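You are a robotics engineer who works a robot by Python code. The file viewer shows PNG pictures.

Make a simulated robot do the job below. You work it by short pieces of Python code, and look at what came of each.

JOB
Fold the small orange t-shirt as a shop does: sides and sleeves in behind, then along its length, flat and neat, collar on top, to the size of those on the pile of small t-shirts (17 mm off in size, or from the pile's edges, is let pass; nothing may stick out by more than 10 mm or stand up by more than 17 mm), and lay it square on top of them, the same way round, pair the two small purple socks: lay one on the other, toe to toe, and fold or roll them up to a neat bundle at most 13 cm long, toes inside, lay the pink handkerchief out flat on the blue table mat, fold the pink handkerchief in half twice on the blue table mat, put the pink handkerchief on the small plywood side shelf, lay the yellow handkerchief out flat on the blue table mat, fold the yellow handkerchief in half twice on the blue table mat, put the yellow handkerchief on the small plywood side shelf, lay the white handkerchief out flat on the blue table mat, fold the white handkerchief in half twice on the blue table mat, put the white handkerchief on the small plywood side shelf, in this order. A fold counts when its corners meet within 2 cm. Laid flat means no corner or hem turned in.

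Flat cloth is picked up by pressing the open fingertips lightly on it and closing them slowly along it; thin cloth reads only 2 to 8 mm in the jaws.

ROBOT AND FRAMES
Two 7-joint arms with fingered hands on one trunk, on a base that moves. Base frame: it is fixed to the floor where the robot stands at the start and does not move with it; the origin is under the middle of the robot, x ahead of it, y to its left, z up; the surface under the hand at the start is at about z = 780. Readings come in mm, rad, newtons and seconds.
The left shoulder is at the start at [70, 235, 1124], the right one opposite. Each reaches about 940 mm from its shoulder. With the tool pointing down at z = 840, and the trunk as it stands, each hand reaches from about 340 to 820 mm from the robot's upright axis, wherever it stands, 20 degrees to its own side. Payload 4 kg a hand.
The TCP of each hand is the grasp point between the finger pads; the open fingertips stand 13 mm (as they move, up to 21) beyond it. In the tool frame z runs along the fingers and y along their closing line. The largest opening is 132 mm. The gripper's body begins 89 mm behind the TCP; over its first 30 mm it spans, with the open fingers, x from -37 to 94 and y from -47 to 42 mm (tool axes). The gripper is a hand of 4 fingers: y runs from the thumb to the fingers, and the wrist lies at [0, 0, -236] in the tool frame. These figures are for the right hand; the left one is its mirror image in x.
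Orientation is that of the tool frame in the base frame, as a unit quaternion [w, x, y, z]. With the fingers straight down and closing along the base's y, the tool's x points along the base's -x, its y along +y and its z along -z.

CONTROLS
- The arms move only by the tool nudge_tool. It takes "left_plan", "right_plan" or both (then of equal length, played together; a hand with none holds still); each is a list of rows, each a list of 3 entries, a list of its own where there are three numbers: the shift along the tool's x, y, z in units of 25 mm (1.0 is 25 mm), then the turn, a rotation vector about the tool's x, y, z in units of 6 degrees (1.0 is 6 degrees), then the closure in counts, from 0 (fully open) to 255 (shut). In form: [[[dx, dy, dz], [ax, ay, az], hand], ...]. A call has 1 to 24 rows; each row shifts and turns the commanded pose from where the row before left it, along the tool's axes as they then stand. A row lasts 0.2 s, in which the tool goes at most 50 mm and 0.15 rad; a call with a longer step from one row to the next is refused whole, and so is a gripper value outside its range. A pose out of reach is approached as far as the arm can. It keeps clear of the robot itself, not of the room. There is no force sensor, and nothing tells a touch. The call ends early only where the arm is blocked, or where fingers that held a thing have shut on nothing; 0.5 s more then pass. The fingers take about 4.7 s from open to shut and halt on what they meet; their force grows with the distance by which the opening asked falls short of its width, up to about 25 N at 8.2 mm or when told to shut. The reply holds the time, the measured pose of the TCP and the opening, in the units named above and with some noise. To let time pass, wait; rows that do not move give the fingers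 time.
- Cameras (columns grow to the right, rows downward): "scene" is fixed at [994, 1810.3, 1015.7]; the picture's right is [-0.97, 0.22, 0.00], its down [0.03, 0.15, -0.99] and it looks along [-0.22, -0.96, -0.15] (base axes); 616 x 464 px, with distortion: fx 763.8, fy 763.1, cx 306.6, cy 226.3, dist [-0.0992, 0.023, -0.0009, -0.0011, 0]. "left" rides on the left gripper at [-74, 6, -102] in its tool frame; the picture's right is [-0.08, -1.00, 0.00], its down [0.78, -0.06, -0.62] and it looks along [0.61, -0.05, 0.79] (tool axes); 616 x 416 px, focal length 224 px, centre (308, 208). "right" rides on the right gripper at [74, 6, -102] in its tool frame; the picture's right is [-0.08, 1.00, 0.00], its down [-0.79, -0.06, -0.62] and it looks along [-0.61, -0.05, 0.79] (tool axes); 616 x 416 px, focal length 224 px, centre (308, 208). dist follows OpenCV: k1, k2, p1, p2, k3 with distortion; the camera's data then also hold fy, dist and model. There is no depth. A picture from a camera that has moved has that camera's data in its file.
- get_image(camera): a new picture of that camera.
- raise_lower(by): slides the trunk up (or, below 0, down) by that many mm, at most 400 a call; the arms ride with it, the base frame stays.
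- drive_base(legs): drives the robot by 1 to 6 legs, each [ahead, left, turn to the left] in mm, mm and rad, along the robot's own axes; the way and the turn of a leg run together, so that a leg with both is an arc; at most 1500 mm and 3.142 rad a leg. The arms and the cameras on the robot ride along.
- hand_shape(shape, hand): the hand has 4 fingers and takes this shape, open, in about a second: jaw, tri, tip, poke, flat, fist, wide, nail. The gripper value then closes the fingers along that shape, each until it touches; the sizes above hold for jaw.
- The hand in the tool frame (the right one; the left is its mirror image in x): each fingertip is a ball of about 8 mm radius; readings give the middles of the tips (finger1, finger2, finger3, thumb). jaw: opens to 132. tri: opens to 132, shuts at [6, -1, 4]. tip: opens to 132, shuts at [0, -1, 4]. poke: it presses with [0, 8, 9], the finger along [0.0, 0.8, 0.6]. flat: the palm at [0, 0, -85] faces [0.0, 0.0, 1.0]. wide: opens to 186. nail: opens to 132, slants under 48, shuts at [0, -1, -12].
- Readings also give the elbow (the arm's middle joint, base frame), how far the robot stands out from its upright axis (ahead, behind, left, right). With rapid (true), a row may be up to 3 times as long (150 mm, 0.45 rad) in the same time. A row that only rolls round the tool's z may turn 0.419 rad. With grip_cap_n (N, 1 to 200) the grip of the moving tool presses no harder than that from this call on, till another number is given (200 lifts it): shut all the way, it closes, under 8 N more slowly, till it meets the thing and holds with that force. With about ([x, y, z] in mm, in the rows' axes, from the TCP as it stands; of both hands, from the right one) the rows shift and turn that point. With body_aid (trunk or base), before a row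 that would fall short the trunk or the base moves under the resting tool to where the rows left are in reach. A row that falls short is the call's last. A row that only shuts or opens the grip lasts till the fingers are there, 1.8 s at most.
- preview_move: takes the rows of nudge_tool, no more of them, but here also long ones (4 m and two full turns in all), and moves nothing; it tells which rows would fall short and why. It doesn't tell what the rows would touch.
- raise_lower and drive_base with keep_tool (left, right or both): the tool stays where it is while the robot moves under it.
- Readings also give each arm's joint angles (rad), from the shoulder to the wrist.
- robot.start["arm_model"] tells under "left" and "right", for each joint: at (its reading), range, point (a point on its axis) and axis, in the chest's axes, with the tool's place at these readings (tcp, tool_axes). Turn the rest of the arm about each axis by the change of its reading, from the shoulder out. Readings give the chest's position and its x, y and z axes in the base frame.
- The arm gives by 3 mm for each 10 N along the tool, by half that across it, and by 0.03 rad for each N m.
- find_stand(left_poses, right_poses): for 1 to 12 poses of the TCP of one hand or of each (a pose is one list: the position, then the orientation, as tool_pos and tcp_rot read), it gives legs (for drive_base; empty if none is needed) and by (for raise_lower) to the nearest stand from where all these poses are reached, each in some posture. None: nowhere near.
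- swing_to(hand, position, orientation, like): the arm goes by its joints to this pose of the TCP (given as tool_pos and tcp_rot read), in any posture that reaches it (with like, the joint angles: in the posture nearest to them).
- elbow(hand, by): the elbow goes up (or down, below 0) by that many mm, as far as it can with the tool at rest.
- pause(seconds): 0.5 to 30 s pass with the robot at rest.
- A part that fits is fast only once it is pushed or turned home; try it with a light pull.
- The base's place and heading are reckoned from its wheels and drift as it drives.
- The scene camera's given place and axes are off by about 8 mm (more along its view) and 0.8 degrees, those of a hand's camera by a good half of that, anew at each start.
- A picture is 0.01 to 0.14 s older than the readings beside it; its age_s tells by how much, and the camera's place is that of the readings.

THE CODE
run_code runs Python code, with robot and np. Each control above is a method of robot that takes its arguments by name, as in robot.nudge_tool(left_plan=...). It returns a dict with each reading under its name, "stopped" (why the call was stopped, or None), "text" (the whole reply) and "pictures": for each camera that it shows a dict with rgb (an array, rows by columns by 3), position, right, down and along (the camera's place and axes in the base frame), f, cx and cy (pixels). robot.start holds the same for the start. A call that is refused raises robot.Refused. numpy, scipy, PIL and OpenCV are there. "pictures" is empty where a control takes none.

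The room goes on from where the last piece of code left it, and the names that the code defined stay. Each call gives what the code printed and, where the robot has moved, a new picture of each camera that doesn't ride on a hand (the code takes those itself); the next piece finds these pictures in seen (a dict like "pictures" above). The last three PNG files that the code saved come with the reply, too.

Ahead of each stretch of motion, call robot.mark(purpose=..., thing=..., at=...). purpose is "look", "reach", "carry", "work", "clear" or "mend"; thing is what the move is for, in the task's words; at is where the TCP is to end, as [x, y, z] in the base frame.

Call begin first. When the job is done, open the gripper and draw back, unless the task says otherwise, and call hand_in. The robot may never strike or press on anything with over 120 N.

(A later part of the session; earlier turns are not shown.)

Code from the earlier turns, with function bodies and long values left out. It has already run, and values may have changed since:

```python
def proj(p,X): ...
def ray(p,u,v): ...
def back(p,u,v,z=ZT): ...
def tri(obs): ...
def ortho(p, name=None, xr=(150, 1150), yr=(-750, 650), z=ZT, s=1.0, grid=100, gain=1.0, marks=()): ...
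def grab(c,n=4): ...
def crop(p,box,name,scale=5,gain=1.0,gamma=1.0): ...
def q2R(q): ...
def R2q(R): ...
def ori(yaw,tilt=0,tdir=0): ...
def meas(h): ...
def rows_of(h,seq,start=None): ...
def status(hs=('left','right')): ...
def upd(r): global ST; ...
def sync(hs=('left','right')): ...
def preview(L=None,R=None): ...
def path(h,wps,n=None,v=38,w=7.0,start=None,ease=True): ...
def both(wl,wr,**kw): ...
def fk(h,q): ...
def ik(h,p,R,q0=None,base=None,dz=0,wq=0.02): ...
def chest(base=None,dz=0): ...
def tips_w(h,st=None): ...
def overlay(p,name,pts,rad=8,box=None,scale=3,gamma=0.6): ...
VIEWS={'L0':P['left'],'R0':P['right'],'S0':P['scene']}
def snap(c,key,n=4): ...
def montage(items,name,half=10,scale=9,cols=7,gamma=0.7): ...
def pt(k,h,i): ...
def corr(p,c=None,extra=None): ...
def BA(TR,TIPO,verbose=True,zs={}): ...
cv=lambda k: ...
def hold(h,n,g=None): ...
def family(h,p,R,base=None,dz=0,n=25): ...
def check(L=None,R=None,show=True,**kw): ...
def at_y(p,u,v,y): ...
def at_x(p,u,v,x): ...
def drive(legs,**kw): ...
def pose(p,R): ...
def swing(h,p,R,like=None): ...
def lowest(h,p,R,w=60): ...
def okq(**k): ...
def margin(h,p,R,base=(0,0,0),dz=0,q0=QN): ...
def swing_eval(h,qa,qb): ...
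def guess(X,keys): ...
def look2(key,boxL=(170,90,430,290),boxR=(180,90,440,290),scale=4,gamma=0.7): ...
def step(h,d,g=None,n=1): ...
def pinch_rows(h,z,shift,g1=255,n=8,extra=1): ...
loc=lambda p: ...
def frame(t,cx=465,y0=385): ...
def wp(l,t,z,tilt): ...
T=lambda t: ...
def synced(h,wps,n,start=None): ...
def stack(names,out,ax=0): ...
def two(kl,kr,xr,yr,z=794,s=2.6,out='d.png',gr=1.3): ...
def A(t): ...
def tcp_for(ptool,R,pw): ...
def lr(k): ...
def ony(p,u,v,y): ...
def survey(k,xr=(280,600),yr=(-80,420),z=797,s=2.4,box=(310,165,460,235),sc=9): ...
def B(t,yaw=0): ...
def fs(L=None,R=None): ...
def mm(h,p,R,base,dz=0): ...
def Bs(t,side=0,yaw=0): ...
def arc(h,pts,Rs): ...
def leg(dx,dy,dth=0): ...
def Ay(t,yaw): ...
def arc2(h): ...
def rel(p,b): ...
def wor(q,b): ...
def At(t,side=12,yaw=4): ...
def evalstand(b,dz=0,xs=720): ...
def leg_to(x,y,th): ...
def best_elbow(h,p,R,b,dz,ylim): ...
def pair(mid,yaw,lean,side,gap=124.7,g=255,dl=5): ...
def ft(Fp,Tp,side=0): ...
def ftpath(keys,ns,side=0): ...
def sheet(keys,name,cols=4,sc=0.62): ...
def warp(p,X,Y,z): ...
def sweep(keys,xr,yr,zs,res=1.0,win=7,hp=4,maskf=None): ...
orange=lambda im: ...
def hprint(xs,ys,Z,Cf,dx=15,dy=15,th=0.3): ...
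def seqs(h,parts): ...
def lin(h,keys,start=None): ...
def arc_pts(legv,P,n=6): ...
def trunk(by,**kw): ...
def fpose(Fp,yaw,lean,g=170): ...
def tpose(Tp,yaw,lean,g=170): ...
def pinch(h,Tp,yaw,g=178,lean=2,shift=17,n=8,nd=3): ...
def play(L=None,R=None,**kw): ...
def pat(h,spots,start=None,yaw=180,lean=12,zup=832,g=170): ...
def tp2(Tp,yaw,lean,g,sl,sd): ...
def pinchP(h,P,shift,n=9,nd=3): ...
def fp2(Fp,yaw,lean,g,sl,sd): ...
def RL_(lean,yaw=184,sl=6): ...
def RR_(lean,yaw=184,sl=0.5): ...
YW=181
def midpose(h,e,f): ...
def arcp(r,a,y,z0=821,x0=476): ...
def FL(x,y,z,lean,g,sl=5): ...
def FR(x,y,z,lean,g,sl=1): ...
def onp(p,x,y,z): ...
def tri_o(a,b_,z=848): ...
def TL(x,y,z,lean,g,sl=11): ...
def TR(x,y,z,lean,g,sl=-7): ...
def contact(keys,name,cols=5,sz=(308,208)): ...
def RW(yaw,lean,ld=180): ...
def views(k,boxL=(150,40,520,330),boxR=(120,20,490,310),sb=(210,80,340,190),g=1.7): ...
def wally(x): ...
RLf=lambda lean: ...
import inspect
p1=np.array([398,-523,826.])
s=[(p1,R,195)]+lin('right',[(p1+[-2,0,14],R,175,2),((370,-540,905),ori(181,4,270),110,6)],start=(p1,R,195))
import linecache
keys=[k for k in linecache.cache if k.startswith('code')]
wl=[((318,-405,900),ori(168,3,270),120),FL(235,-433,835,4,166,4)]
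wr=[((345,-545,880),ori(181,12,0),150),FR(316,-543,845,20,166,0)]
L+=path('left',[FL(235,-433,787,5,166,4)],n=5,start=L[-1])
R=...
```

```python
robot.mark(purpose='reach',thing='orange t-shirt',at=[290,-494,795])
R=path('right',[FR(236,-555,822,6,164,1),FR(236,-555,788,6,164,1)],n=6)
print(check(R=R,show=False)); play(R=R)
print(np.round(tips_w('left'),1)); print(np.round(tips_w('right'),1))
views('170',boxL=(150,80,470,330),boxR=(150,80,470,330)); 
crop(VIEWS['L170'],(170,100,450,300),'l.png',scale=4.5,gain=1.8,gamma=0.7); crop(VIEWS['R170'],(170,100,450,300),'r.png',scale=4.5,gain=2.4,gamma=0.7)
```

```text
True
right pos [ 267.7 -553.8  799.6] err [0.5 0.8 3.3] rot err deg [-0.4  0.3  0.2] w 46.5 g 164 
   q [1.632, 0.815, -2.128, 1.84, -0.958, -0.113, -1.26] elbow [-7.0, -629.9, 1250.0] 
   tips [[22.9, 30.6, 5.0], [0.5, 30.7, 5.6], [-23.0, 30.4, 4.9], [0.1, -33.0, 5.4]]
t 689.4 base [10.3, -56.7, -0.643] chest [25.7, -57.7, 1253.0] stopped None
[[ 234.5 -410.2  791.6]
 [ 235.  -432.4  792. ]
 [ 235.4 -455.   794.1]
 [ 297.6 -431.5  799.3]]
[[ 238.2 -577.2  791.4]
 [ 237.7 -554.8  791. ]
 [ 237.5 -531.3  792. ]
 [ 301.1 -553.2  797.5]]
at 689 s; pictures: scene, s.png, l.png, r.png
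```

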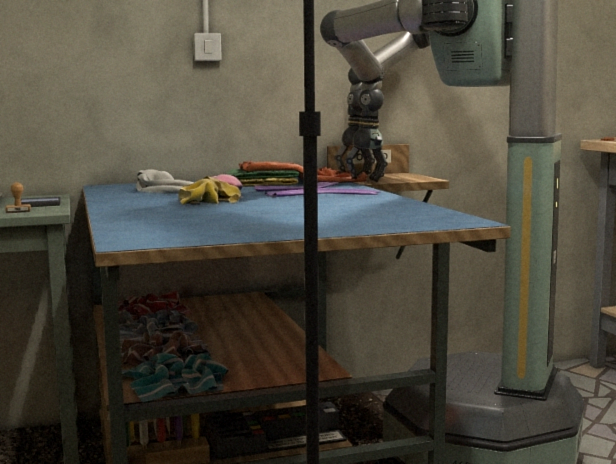

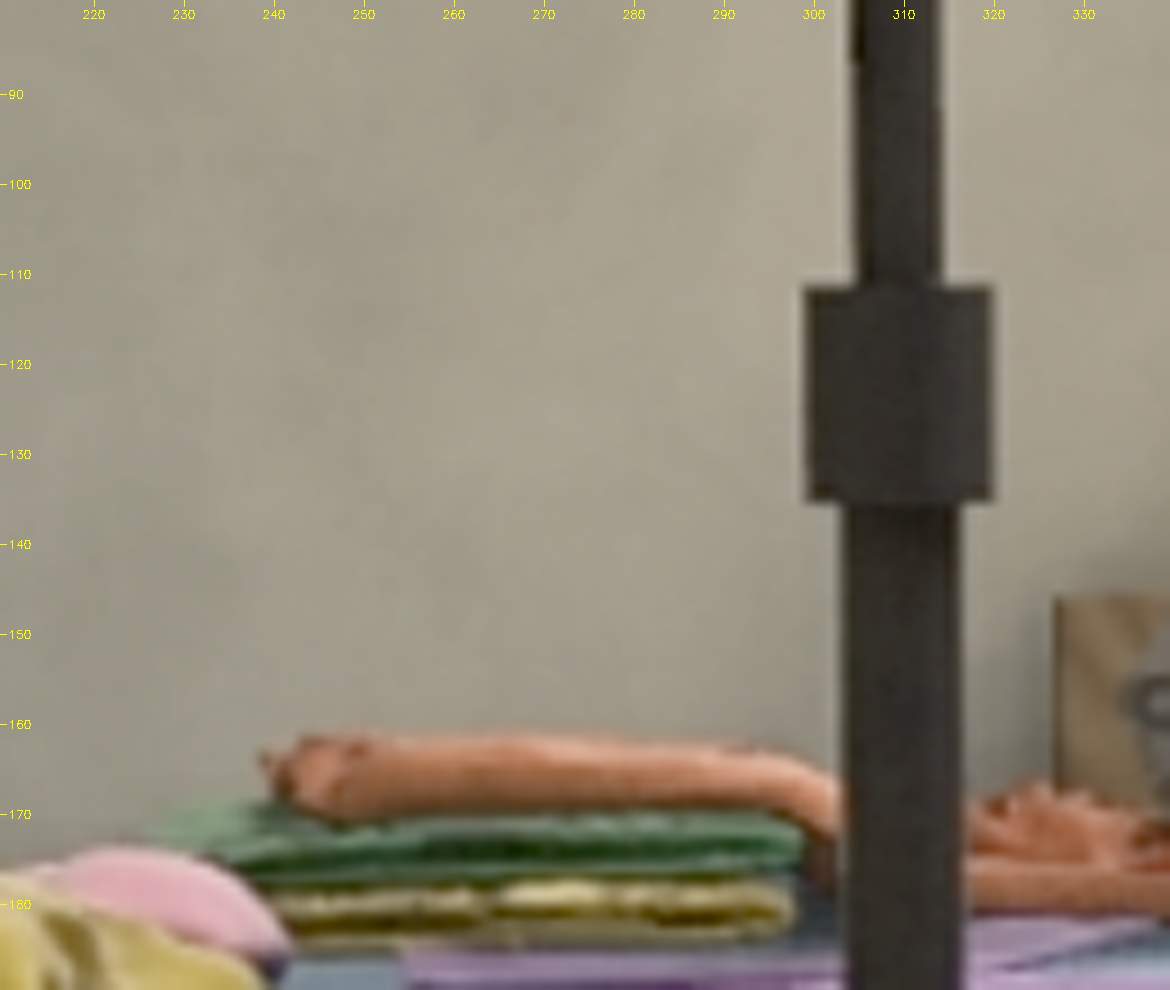

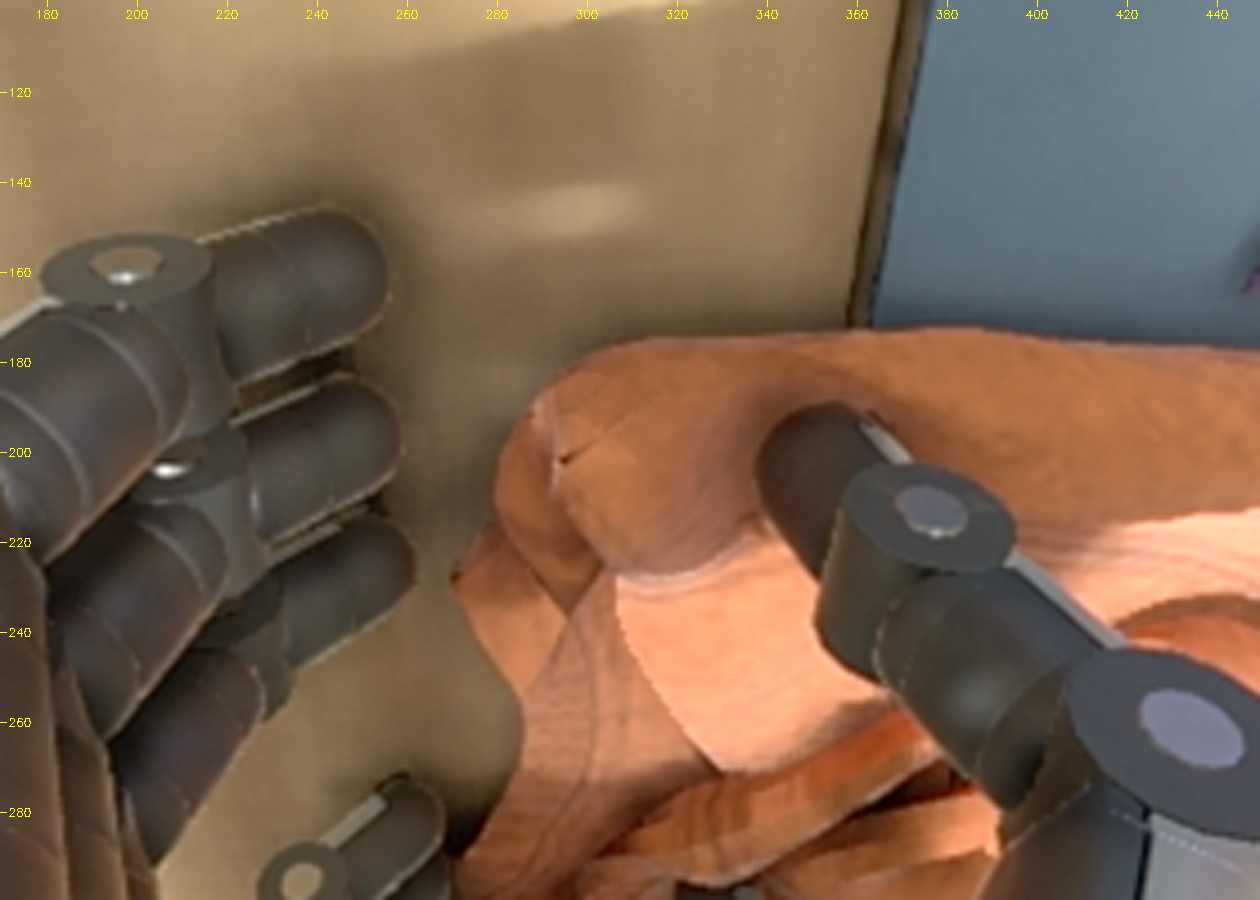

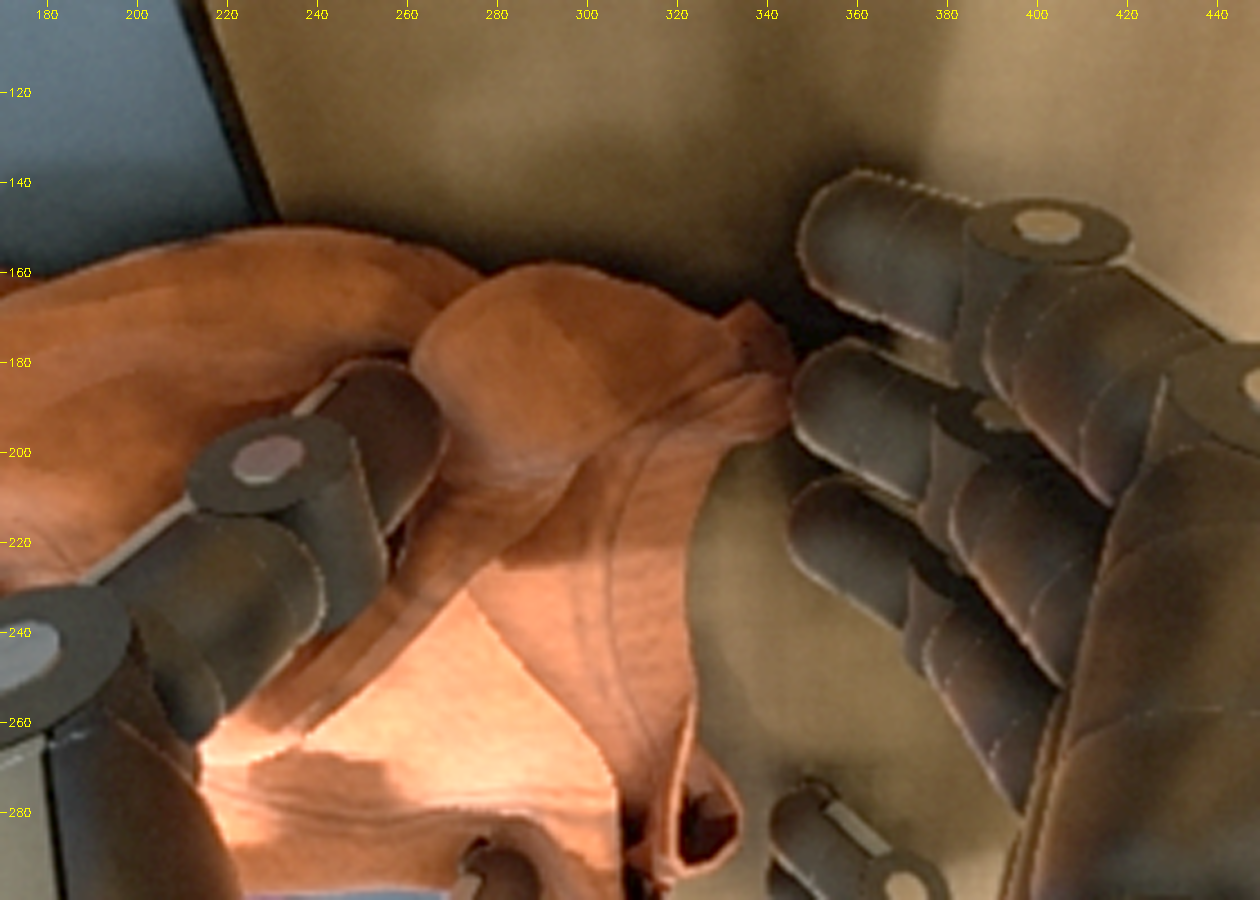

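```python
robot.mark(purpose='work',thing='orange t-shirt',at=[300,-494,850])
L=lin('left',[FL(280,-434,788.5,5,255,3)+(10,)]); R=lin('right',[FR(282,-555,789,6,255,1)+(10,)])
L+=[L[-1]]*2; R+=[R[-1]]*2
L+=path('left',[FL(292,-433,845,4,255,4)],n=5,start=L[-1]); R+=path('right',[FR(294,-556,845,4,255,1)],n=5,start=R[-1])
print(check(L=L,R=R,show=False)); play(L=L,R=R)
views('171'); 
crop(VIEWS['L171'],(170,80,500,320),'l.png',scale=4,gain=1.8,gamma=0.7); crop(VIEWS['R171'],(130,80,460,320),'r.png',scale=4,gain=2.4,gamma=0.7)
crop(VIEWS['S171'],(290,125,390,195),'s.png',scale=12,gamma=0.6)
```

```text
True
left pos [ 299.1 -433.   850.2] err [-0.8 -0.5 -0.4] rot err deg [ 0.4  0.1 -0.4] w 0.7 g 255 
   q [1.628, -0.208, -1.923, 1.466, -1.22, -0.005, 0.771] elbow [418.9, -193.9, 1259.0] 
   tips [[-23.2, -2.9, 0.0], [0.2, 15.6, 6.5], [23.3, -0.3, 1.9], [-0.1, -0.2, -0.5]]
right pos [ 302.3 -555.7  851.1] err [0.4 0.3 0.5] rot err deg [0.  0.  0.3] w 3.1 g 255 
   q [1.714, 0.742, -2.059, 1.792, -1.087, 0.005, -1.211] elbow [18.1, -624.1, 1275.0] 
   tips [[22.0, -1.3, 0.1], [-1.2, 15.9, 5.5], [-23.2, 1.4, 1.7], [-0.5, -1.9, -1.1]]
t 693.3 base [10.3, -56.7, -0.643] chest [26.6, -59.1, 1252.8] stopped None
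at 694 s; pictures: scene, l.png, r.png, s.png
```

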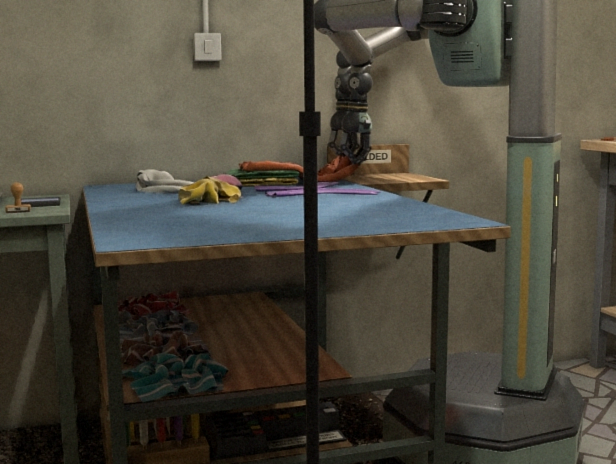

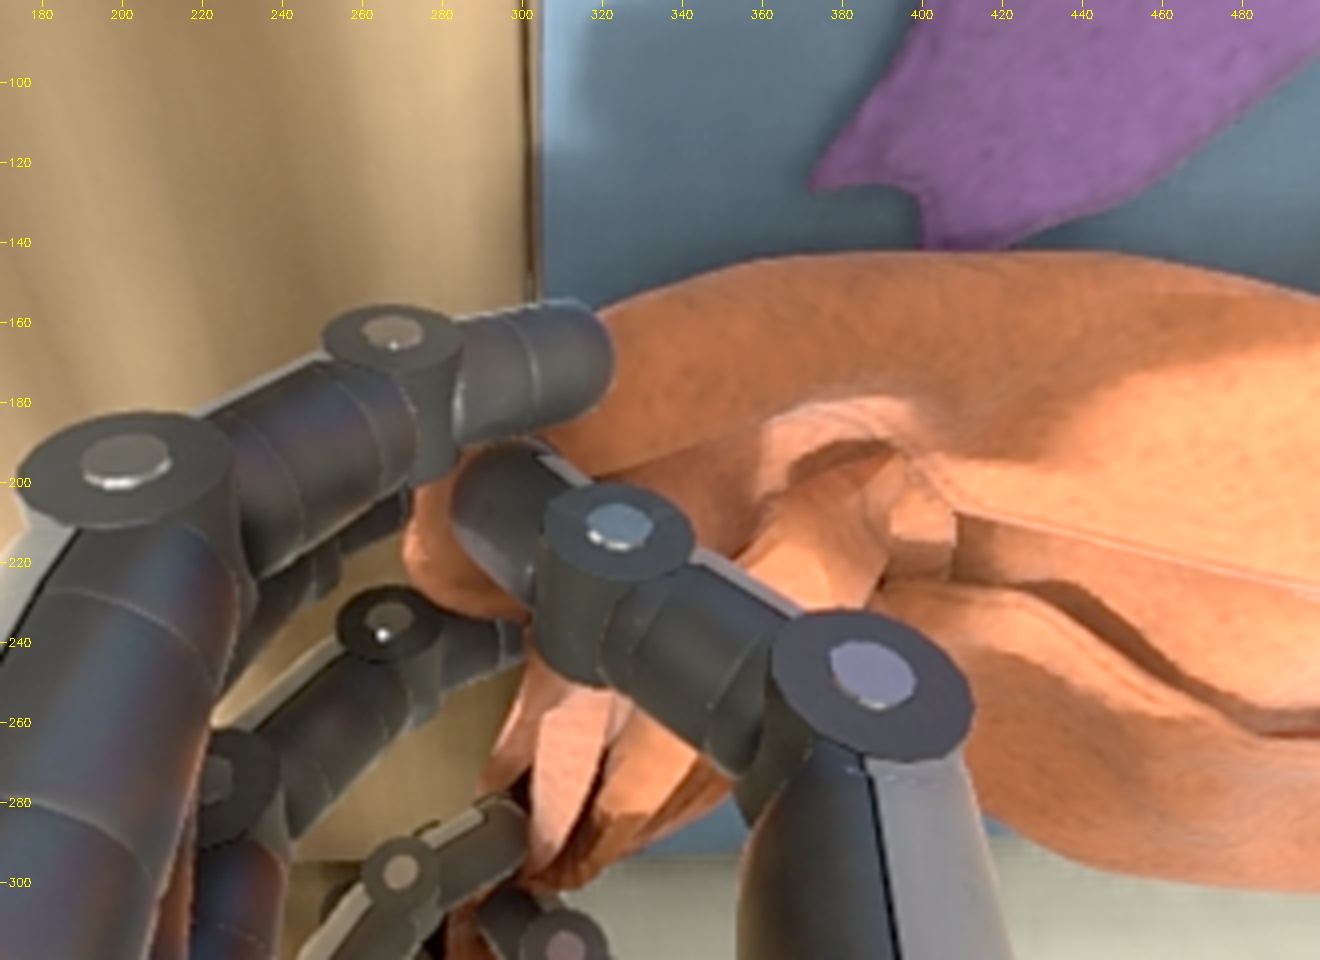

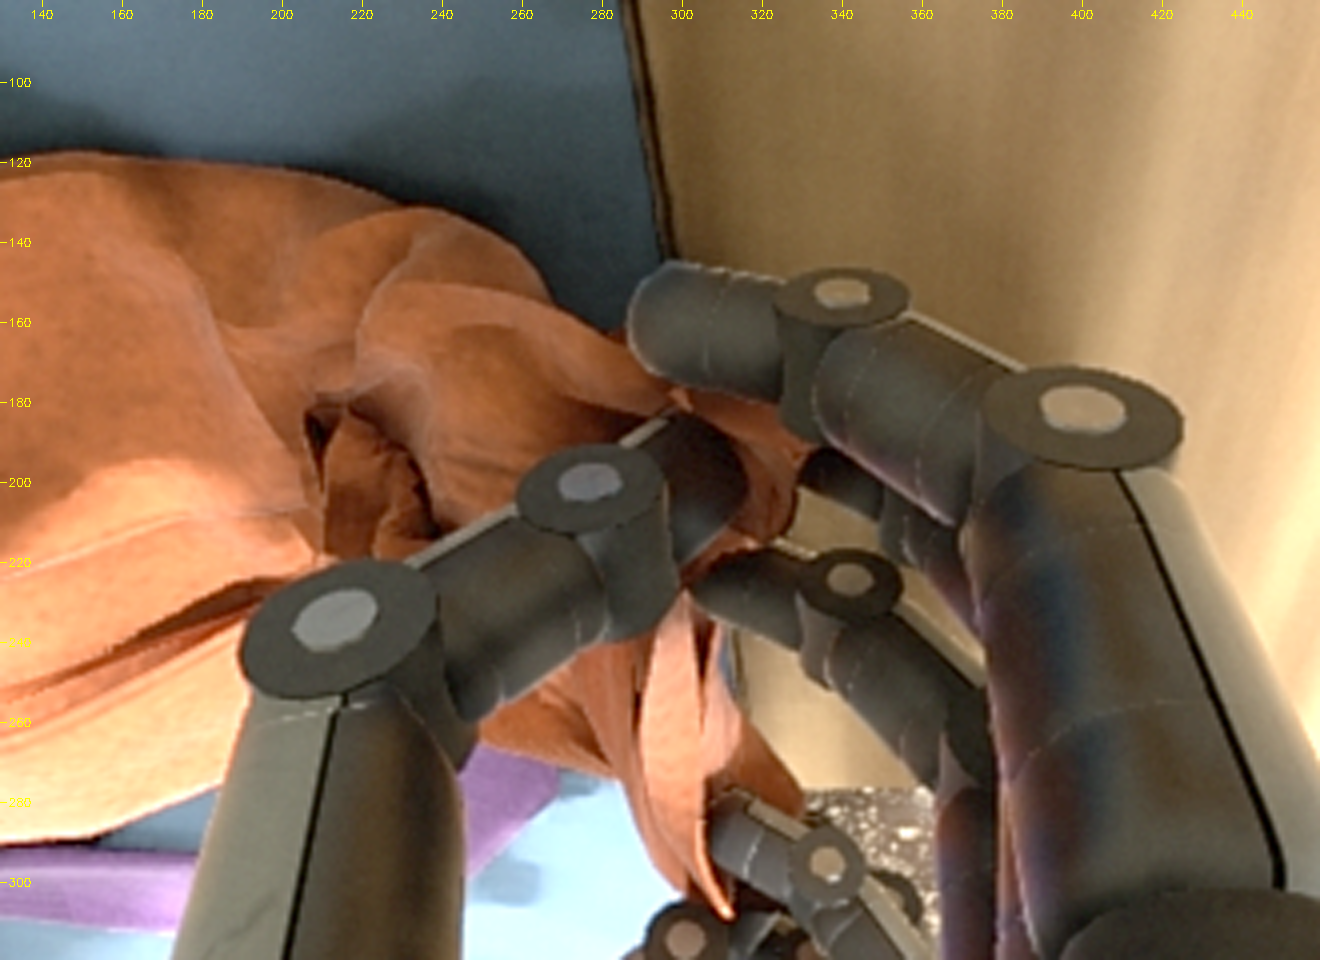

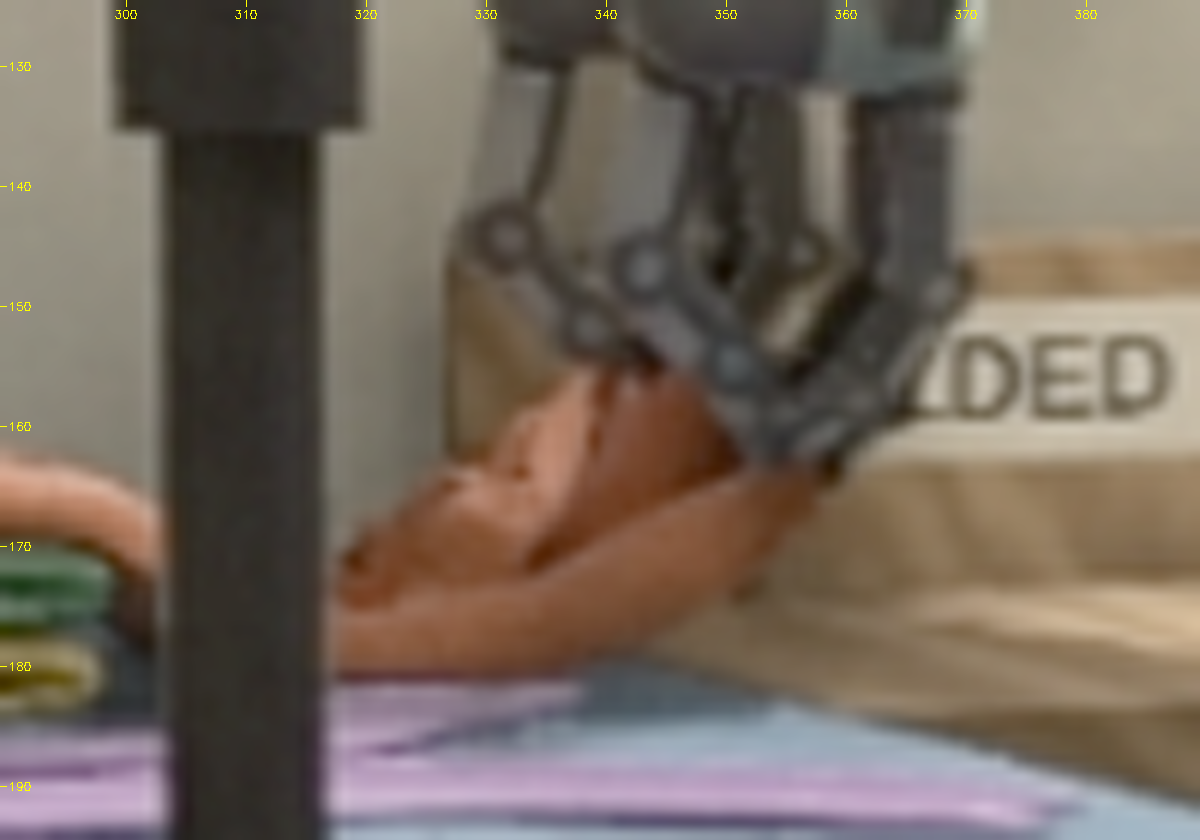

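```python
robot.mark(purpose='work',thing='orange t-shirt',at=[458,-494,992])
pts=[(322,905),(378,963),(425,986),(458,992)]
wl=[((x,-432,z),RL_(0,YW,4),255) for x,z in pts]; wr=[((x,-556,z),RR_(0,YW,1),255) for x,z in pts]
L=synced('left',wl,12); R=synced('right',wr,12)
ok=check(L=L,R=R,show=False); print(ok)
if ok: play(L=L,R=R)
snap('left','L172',n=10); snap('right','R172',n=10); snap('scene','S172',n=16); lr('172')
crop(VIEWS['S172'],(220,85,350,200),'s.png',scale=9,gamma=0.6)
```

```text
True
left pos [ 457.8 -432.8  990.7] err [-0.2 -0.8 -1.3] rot err deg [ 0.1  0.2 -0.2] w 0.0 g 255 
   q [1.913, 0.033, -1.929, 1.349, -1.243, 0.375, 0.424] elbow [467.0, -127.1, 1354.8] 
   tips [[-23.3, -6.0, 0.6], [0.2, 15.6, 6.5], [23.7, -2.3, 1.7], [-0.1, -0.2, -0.5]]
right pos [ 458.6 -554.6  992.3] err [0.6 1.4 0.3] rot err deg [-0.3 -0.3  0.3] w 0.3 g 255 
   q [1.915, 0.239, -2.08, 1.162, -1.295, 0.482, -1.335] elbow [158.0, -530.1, 1351.2] 
   tips [[22.8, -2.8, 0.0], [-0.2, 15.9, 7.0], [-22.5, 0.3, 2.1], [0.0, -2.3, 0.1]]
t 697.2 base [10.3, -56.7, -0.643] chest [28.3, -58.6, 1251.0] stopped None
at 698 s; pictures: scene, lr.png, s.png
```

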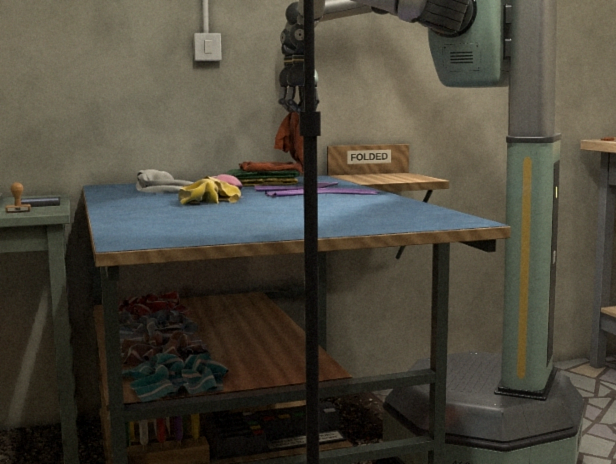

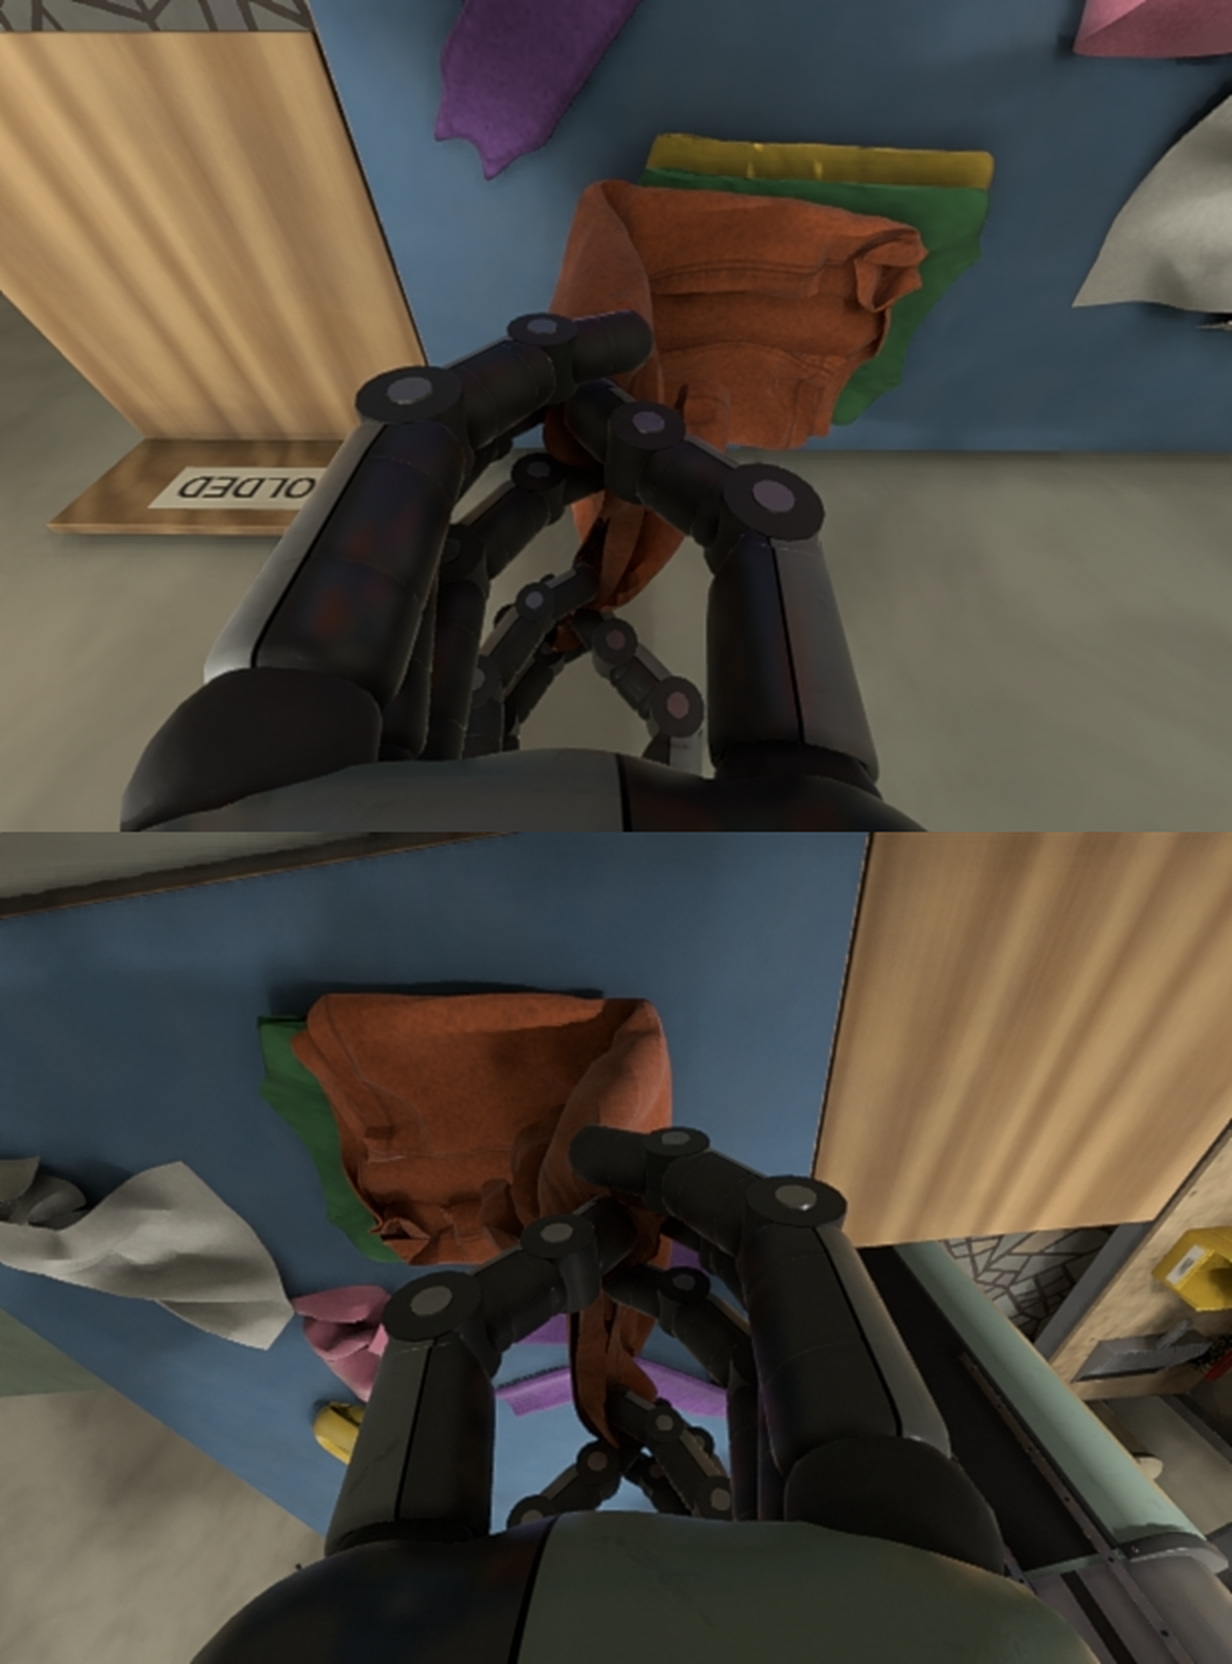

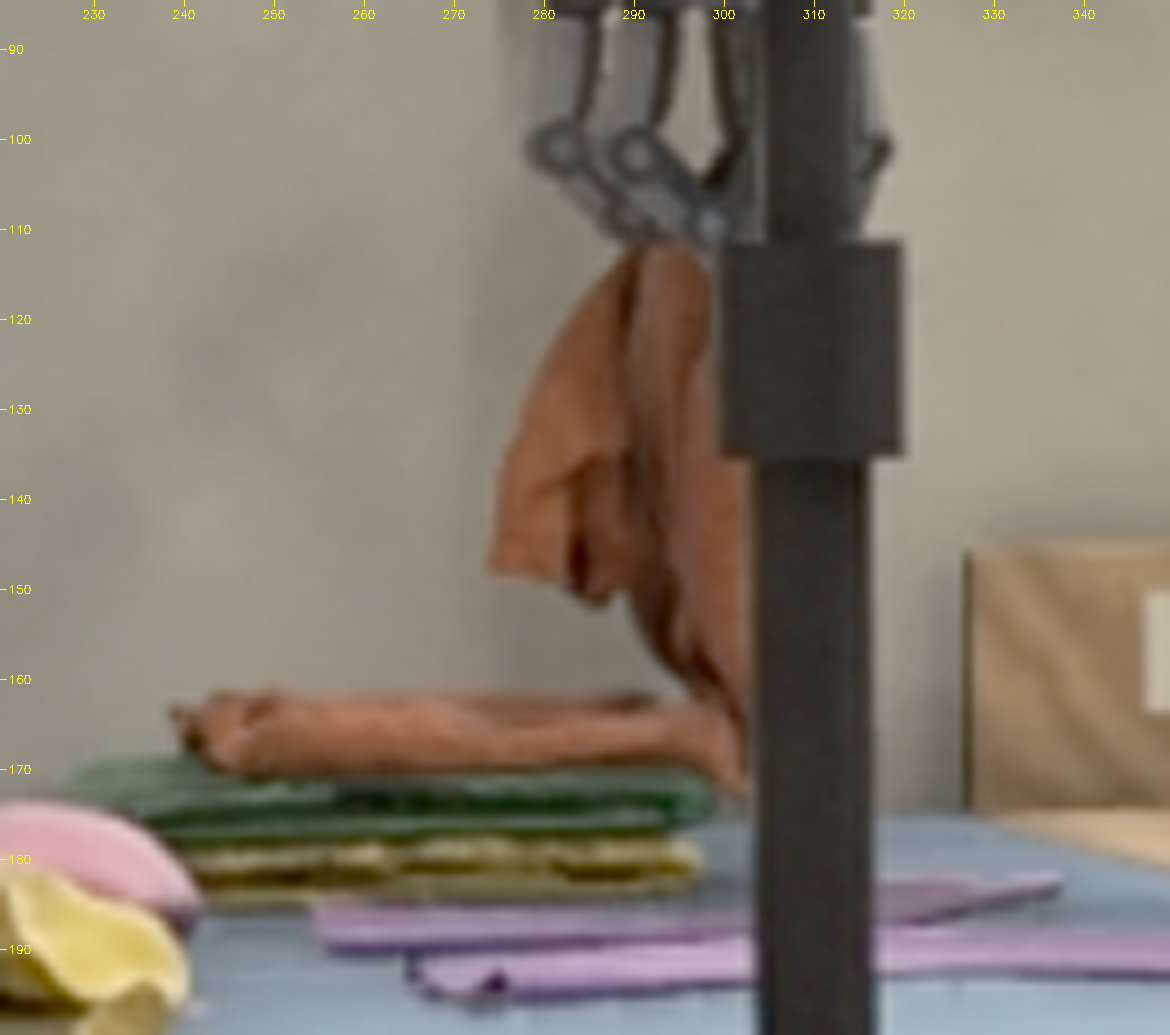

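```python
two('L172','R172',(400,740),(-660,-340),z=825,s=2.6,gr=1.6)
b=(77,-69,-0.41)
for x,z in ((458,992),(560,950),(640,865),(670,865)):
    print(x,z,mm('left',np.array([x,-432,z]),RL_(0,YW,4),b),mm('right',np.array([x,-556,z]),RR_(0,YW,1),b))
```

```text
458 992 0.12 0.27
560 950 0.1 0.31
640 865 -0.07 0.31
670 865 -0.16 -0.03
at 698 s; pictures: _a.png, _b.png, d.png
```

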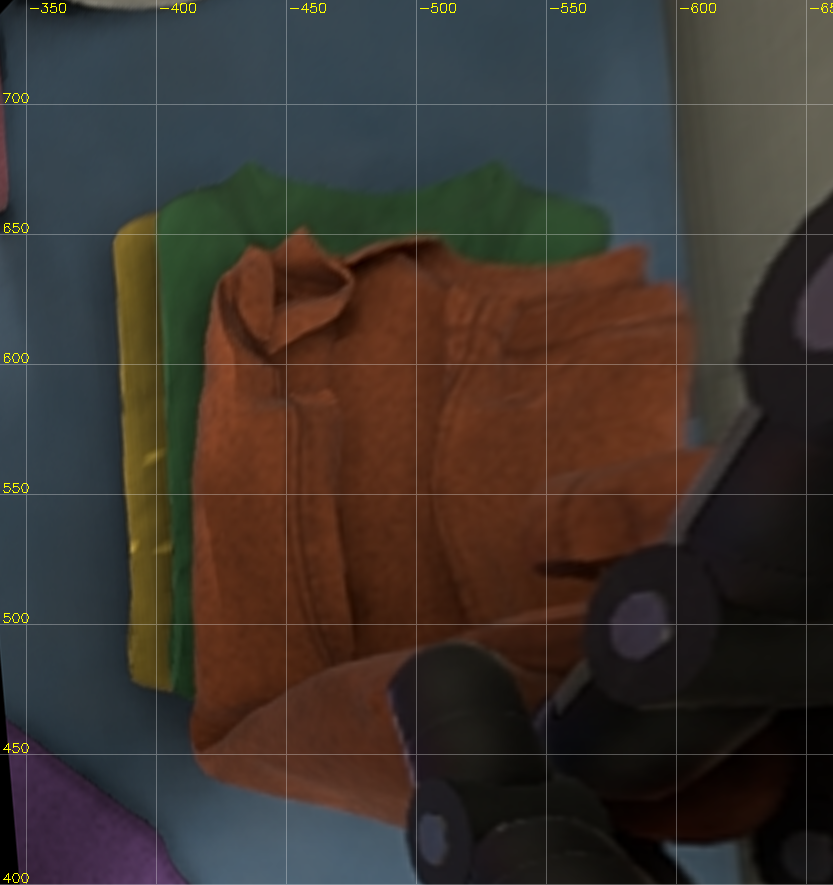

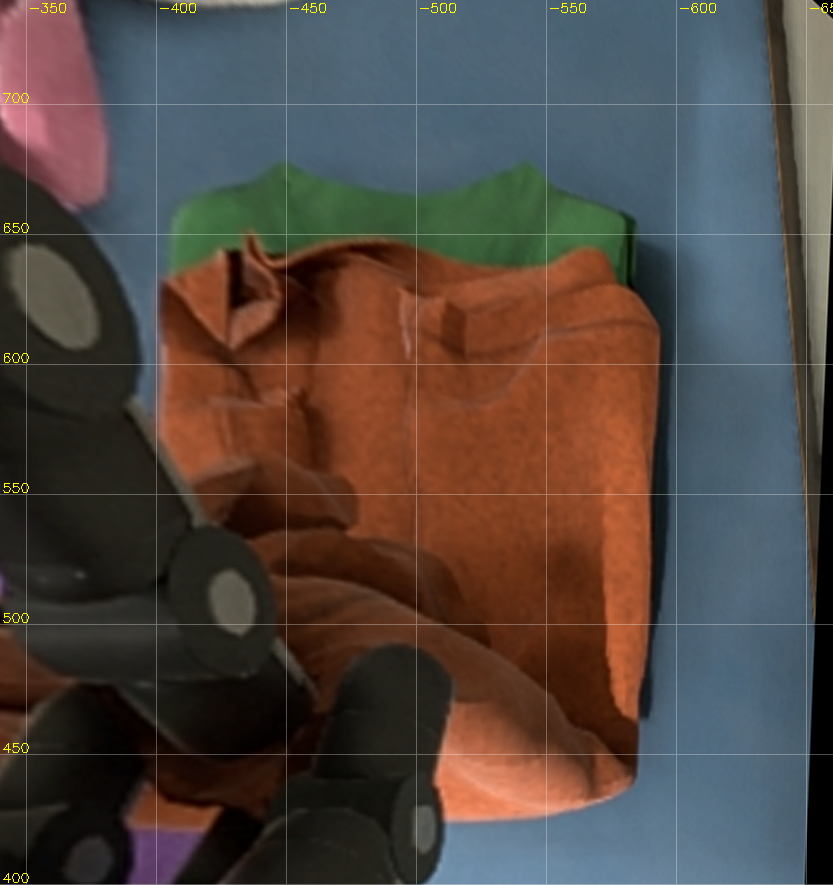

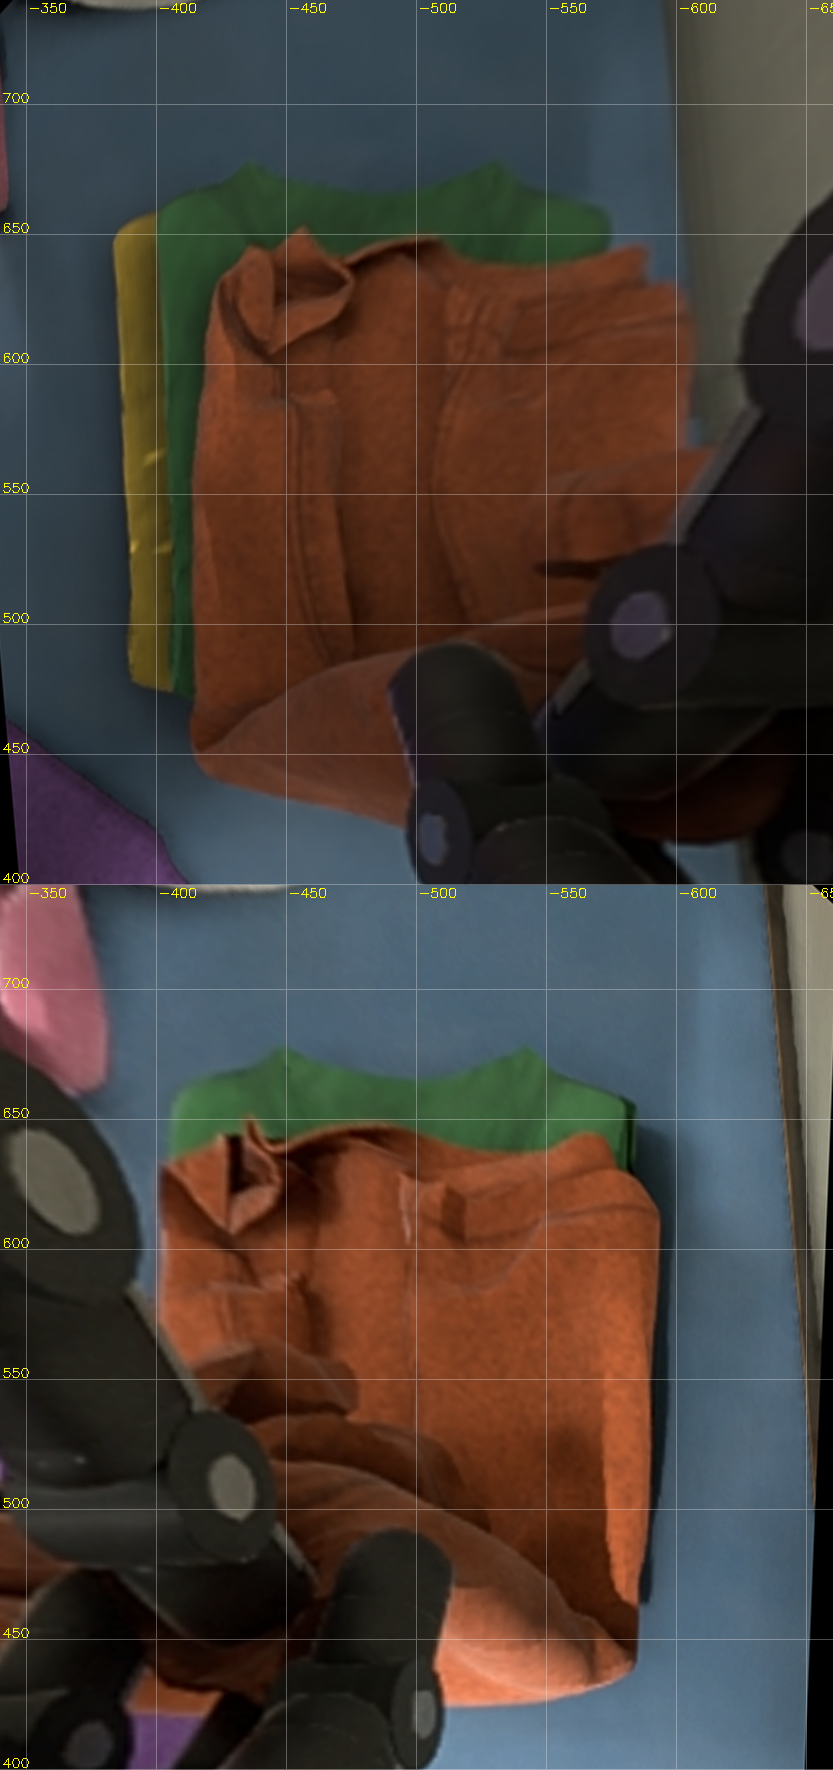

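```python
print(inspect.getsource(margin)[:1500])
for b in ((77,-69,-0.41),(80,-75,-0.45),(80,-80,-0.5),(70,-80,-0.5)):
  for dz in (0,-30):
    print(b,dz,[(mm('left',np.array([x,-432,z]),RL_(le,YW,sl),b,dz),mm('right',np.array([x,-556,z]),RR_(le,YW,sr),b,dz)) for x,z,le,sl,sr in ((458,992,0,4,1),(490,1025,0,6,0),(570,975,0,9,-2),(645,868,0,10,-3),(670,868,0,10,-3))])
```

```text
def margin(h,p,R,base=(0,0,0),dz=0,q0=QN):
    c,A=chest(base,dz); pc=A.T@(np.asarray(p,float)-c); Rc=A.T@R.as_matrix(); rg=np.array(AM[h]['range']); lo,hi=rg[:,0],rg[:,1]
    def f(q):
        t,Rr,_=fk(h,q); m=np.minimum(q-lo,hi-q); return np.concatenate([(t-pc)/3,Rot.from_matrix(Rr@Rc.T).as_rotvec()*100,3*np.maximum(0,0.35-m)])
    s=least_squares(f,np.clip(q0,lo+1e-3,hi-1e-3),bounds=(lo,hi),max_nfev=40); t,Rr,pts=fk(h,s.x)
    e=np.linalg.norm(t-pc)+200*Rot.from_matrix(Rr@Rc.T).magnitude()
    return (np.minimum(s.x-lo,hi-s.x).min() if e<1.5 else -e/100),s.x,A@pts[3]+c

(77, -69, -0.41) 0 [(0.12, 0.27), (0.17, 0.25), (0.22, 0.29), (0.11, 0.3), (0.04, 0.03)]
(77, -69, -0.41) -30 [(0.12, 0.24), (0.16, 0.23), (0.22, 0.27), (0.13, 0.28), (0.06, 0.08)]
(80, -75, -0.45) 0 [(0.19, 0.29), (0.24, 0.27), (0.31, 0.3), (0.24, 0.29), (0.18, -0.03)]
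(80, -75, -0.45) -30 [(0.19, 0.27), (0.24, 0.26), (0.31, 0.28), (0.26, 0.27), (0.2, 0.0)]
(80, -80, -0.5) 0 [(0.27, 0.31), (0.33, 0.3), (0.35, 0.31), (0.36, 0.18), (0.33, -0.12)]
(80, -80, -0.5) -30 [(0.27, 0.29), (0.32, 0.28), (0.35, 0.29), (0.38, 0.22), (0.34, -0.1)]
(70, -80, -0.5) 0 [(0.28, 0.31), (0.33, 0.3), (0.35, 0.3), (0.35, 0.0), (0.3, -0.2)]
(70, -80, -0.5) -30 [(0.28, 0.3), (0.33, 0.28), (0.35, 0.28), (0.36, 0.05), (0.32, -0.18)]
at 698 s; pictures: none, as the robot has not moved
```

```python
robot.mark(purpose='carry',thing='orange t-shirt',at=[458,-494,992])
drive([leg_to(79,-71,-0.425)],keep_tool='both')
snap('left','L173',n=10); snap('right','R173',n=10); snap('scene','S173',n=16)
two('L173','R173',(400,740),(-660,-340),z=821,s=2.6,gr=1.6)
crop(VIEWS['S173'],(220,85,350,200),'s.png',scale=9,gamma=0.6)
```

```text
['robot x, y, heading: [77.6, -73.4, -0.459]', 'stands out: [610.0, 290.0, 300.0, 540.0]', 'stopped in leg 1: the robot was blocked; the commanded pose is now the measured one']
left pos [ 454.6 -438.8  991.4] err [0. 0. 0.] rot err deg [0. 0. 0.] w 0.0 g 255 
   q [1.932, -0.225, -1.848, 1.332, -1.239, 0.377, 0.478] elbow [477.1, -126.1, 1359.1] 
   tips [[-23.3, -6.0, 0.6], [0.2, 15.6, 6.5], [23.4, -2.6, 1.5], [-0.1, -0.2, -0.5]]
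right pos [ 453.1 -559.2  990.6] err [0. 0. 0.] rot err deg [0. 0. 0.] w 0.0 g 255 
   q [2.032, 0.759, -2.056, 1.756, -1.339, 0.29, -1.093] elbow [162.0, -620.1, 1357.0] 
   tips [[22.8, -2.8, 0.0], [-0.2, 15.9, 7.0], [-23.5, -0.2, 1.4], [0.1, -1.2, 0.1]]
t 700.9 base [77.6, -73.4, -0.459] chest [91.1, -81.0, 1250.2] stopped stopped in leg 1: the robot was blocked; the commanded pose is now the measured one
at 702 s; pictures: scene, _b.png, d.png, s.png
```

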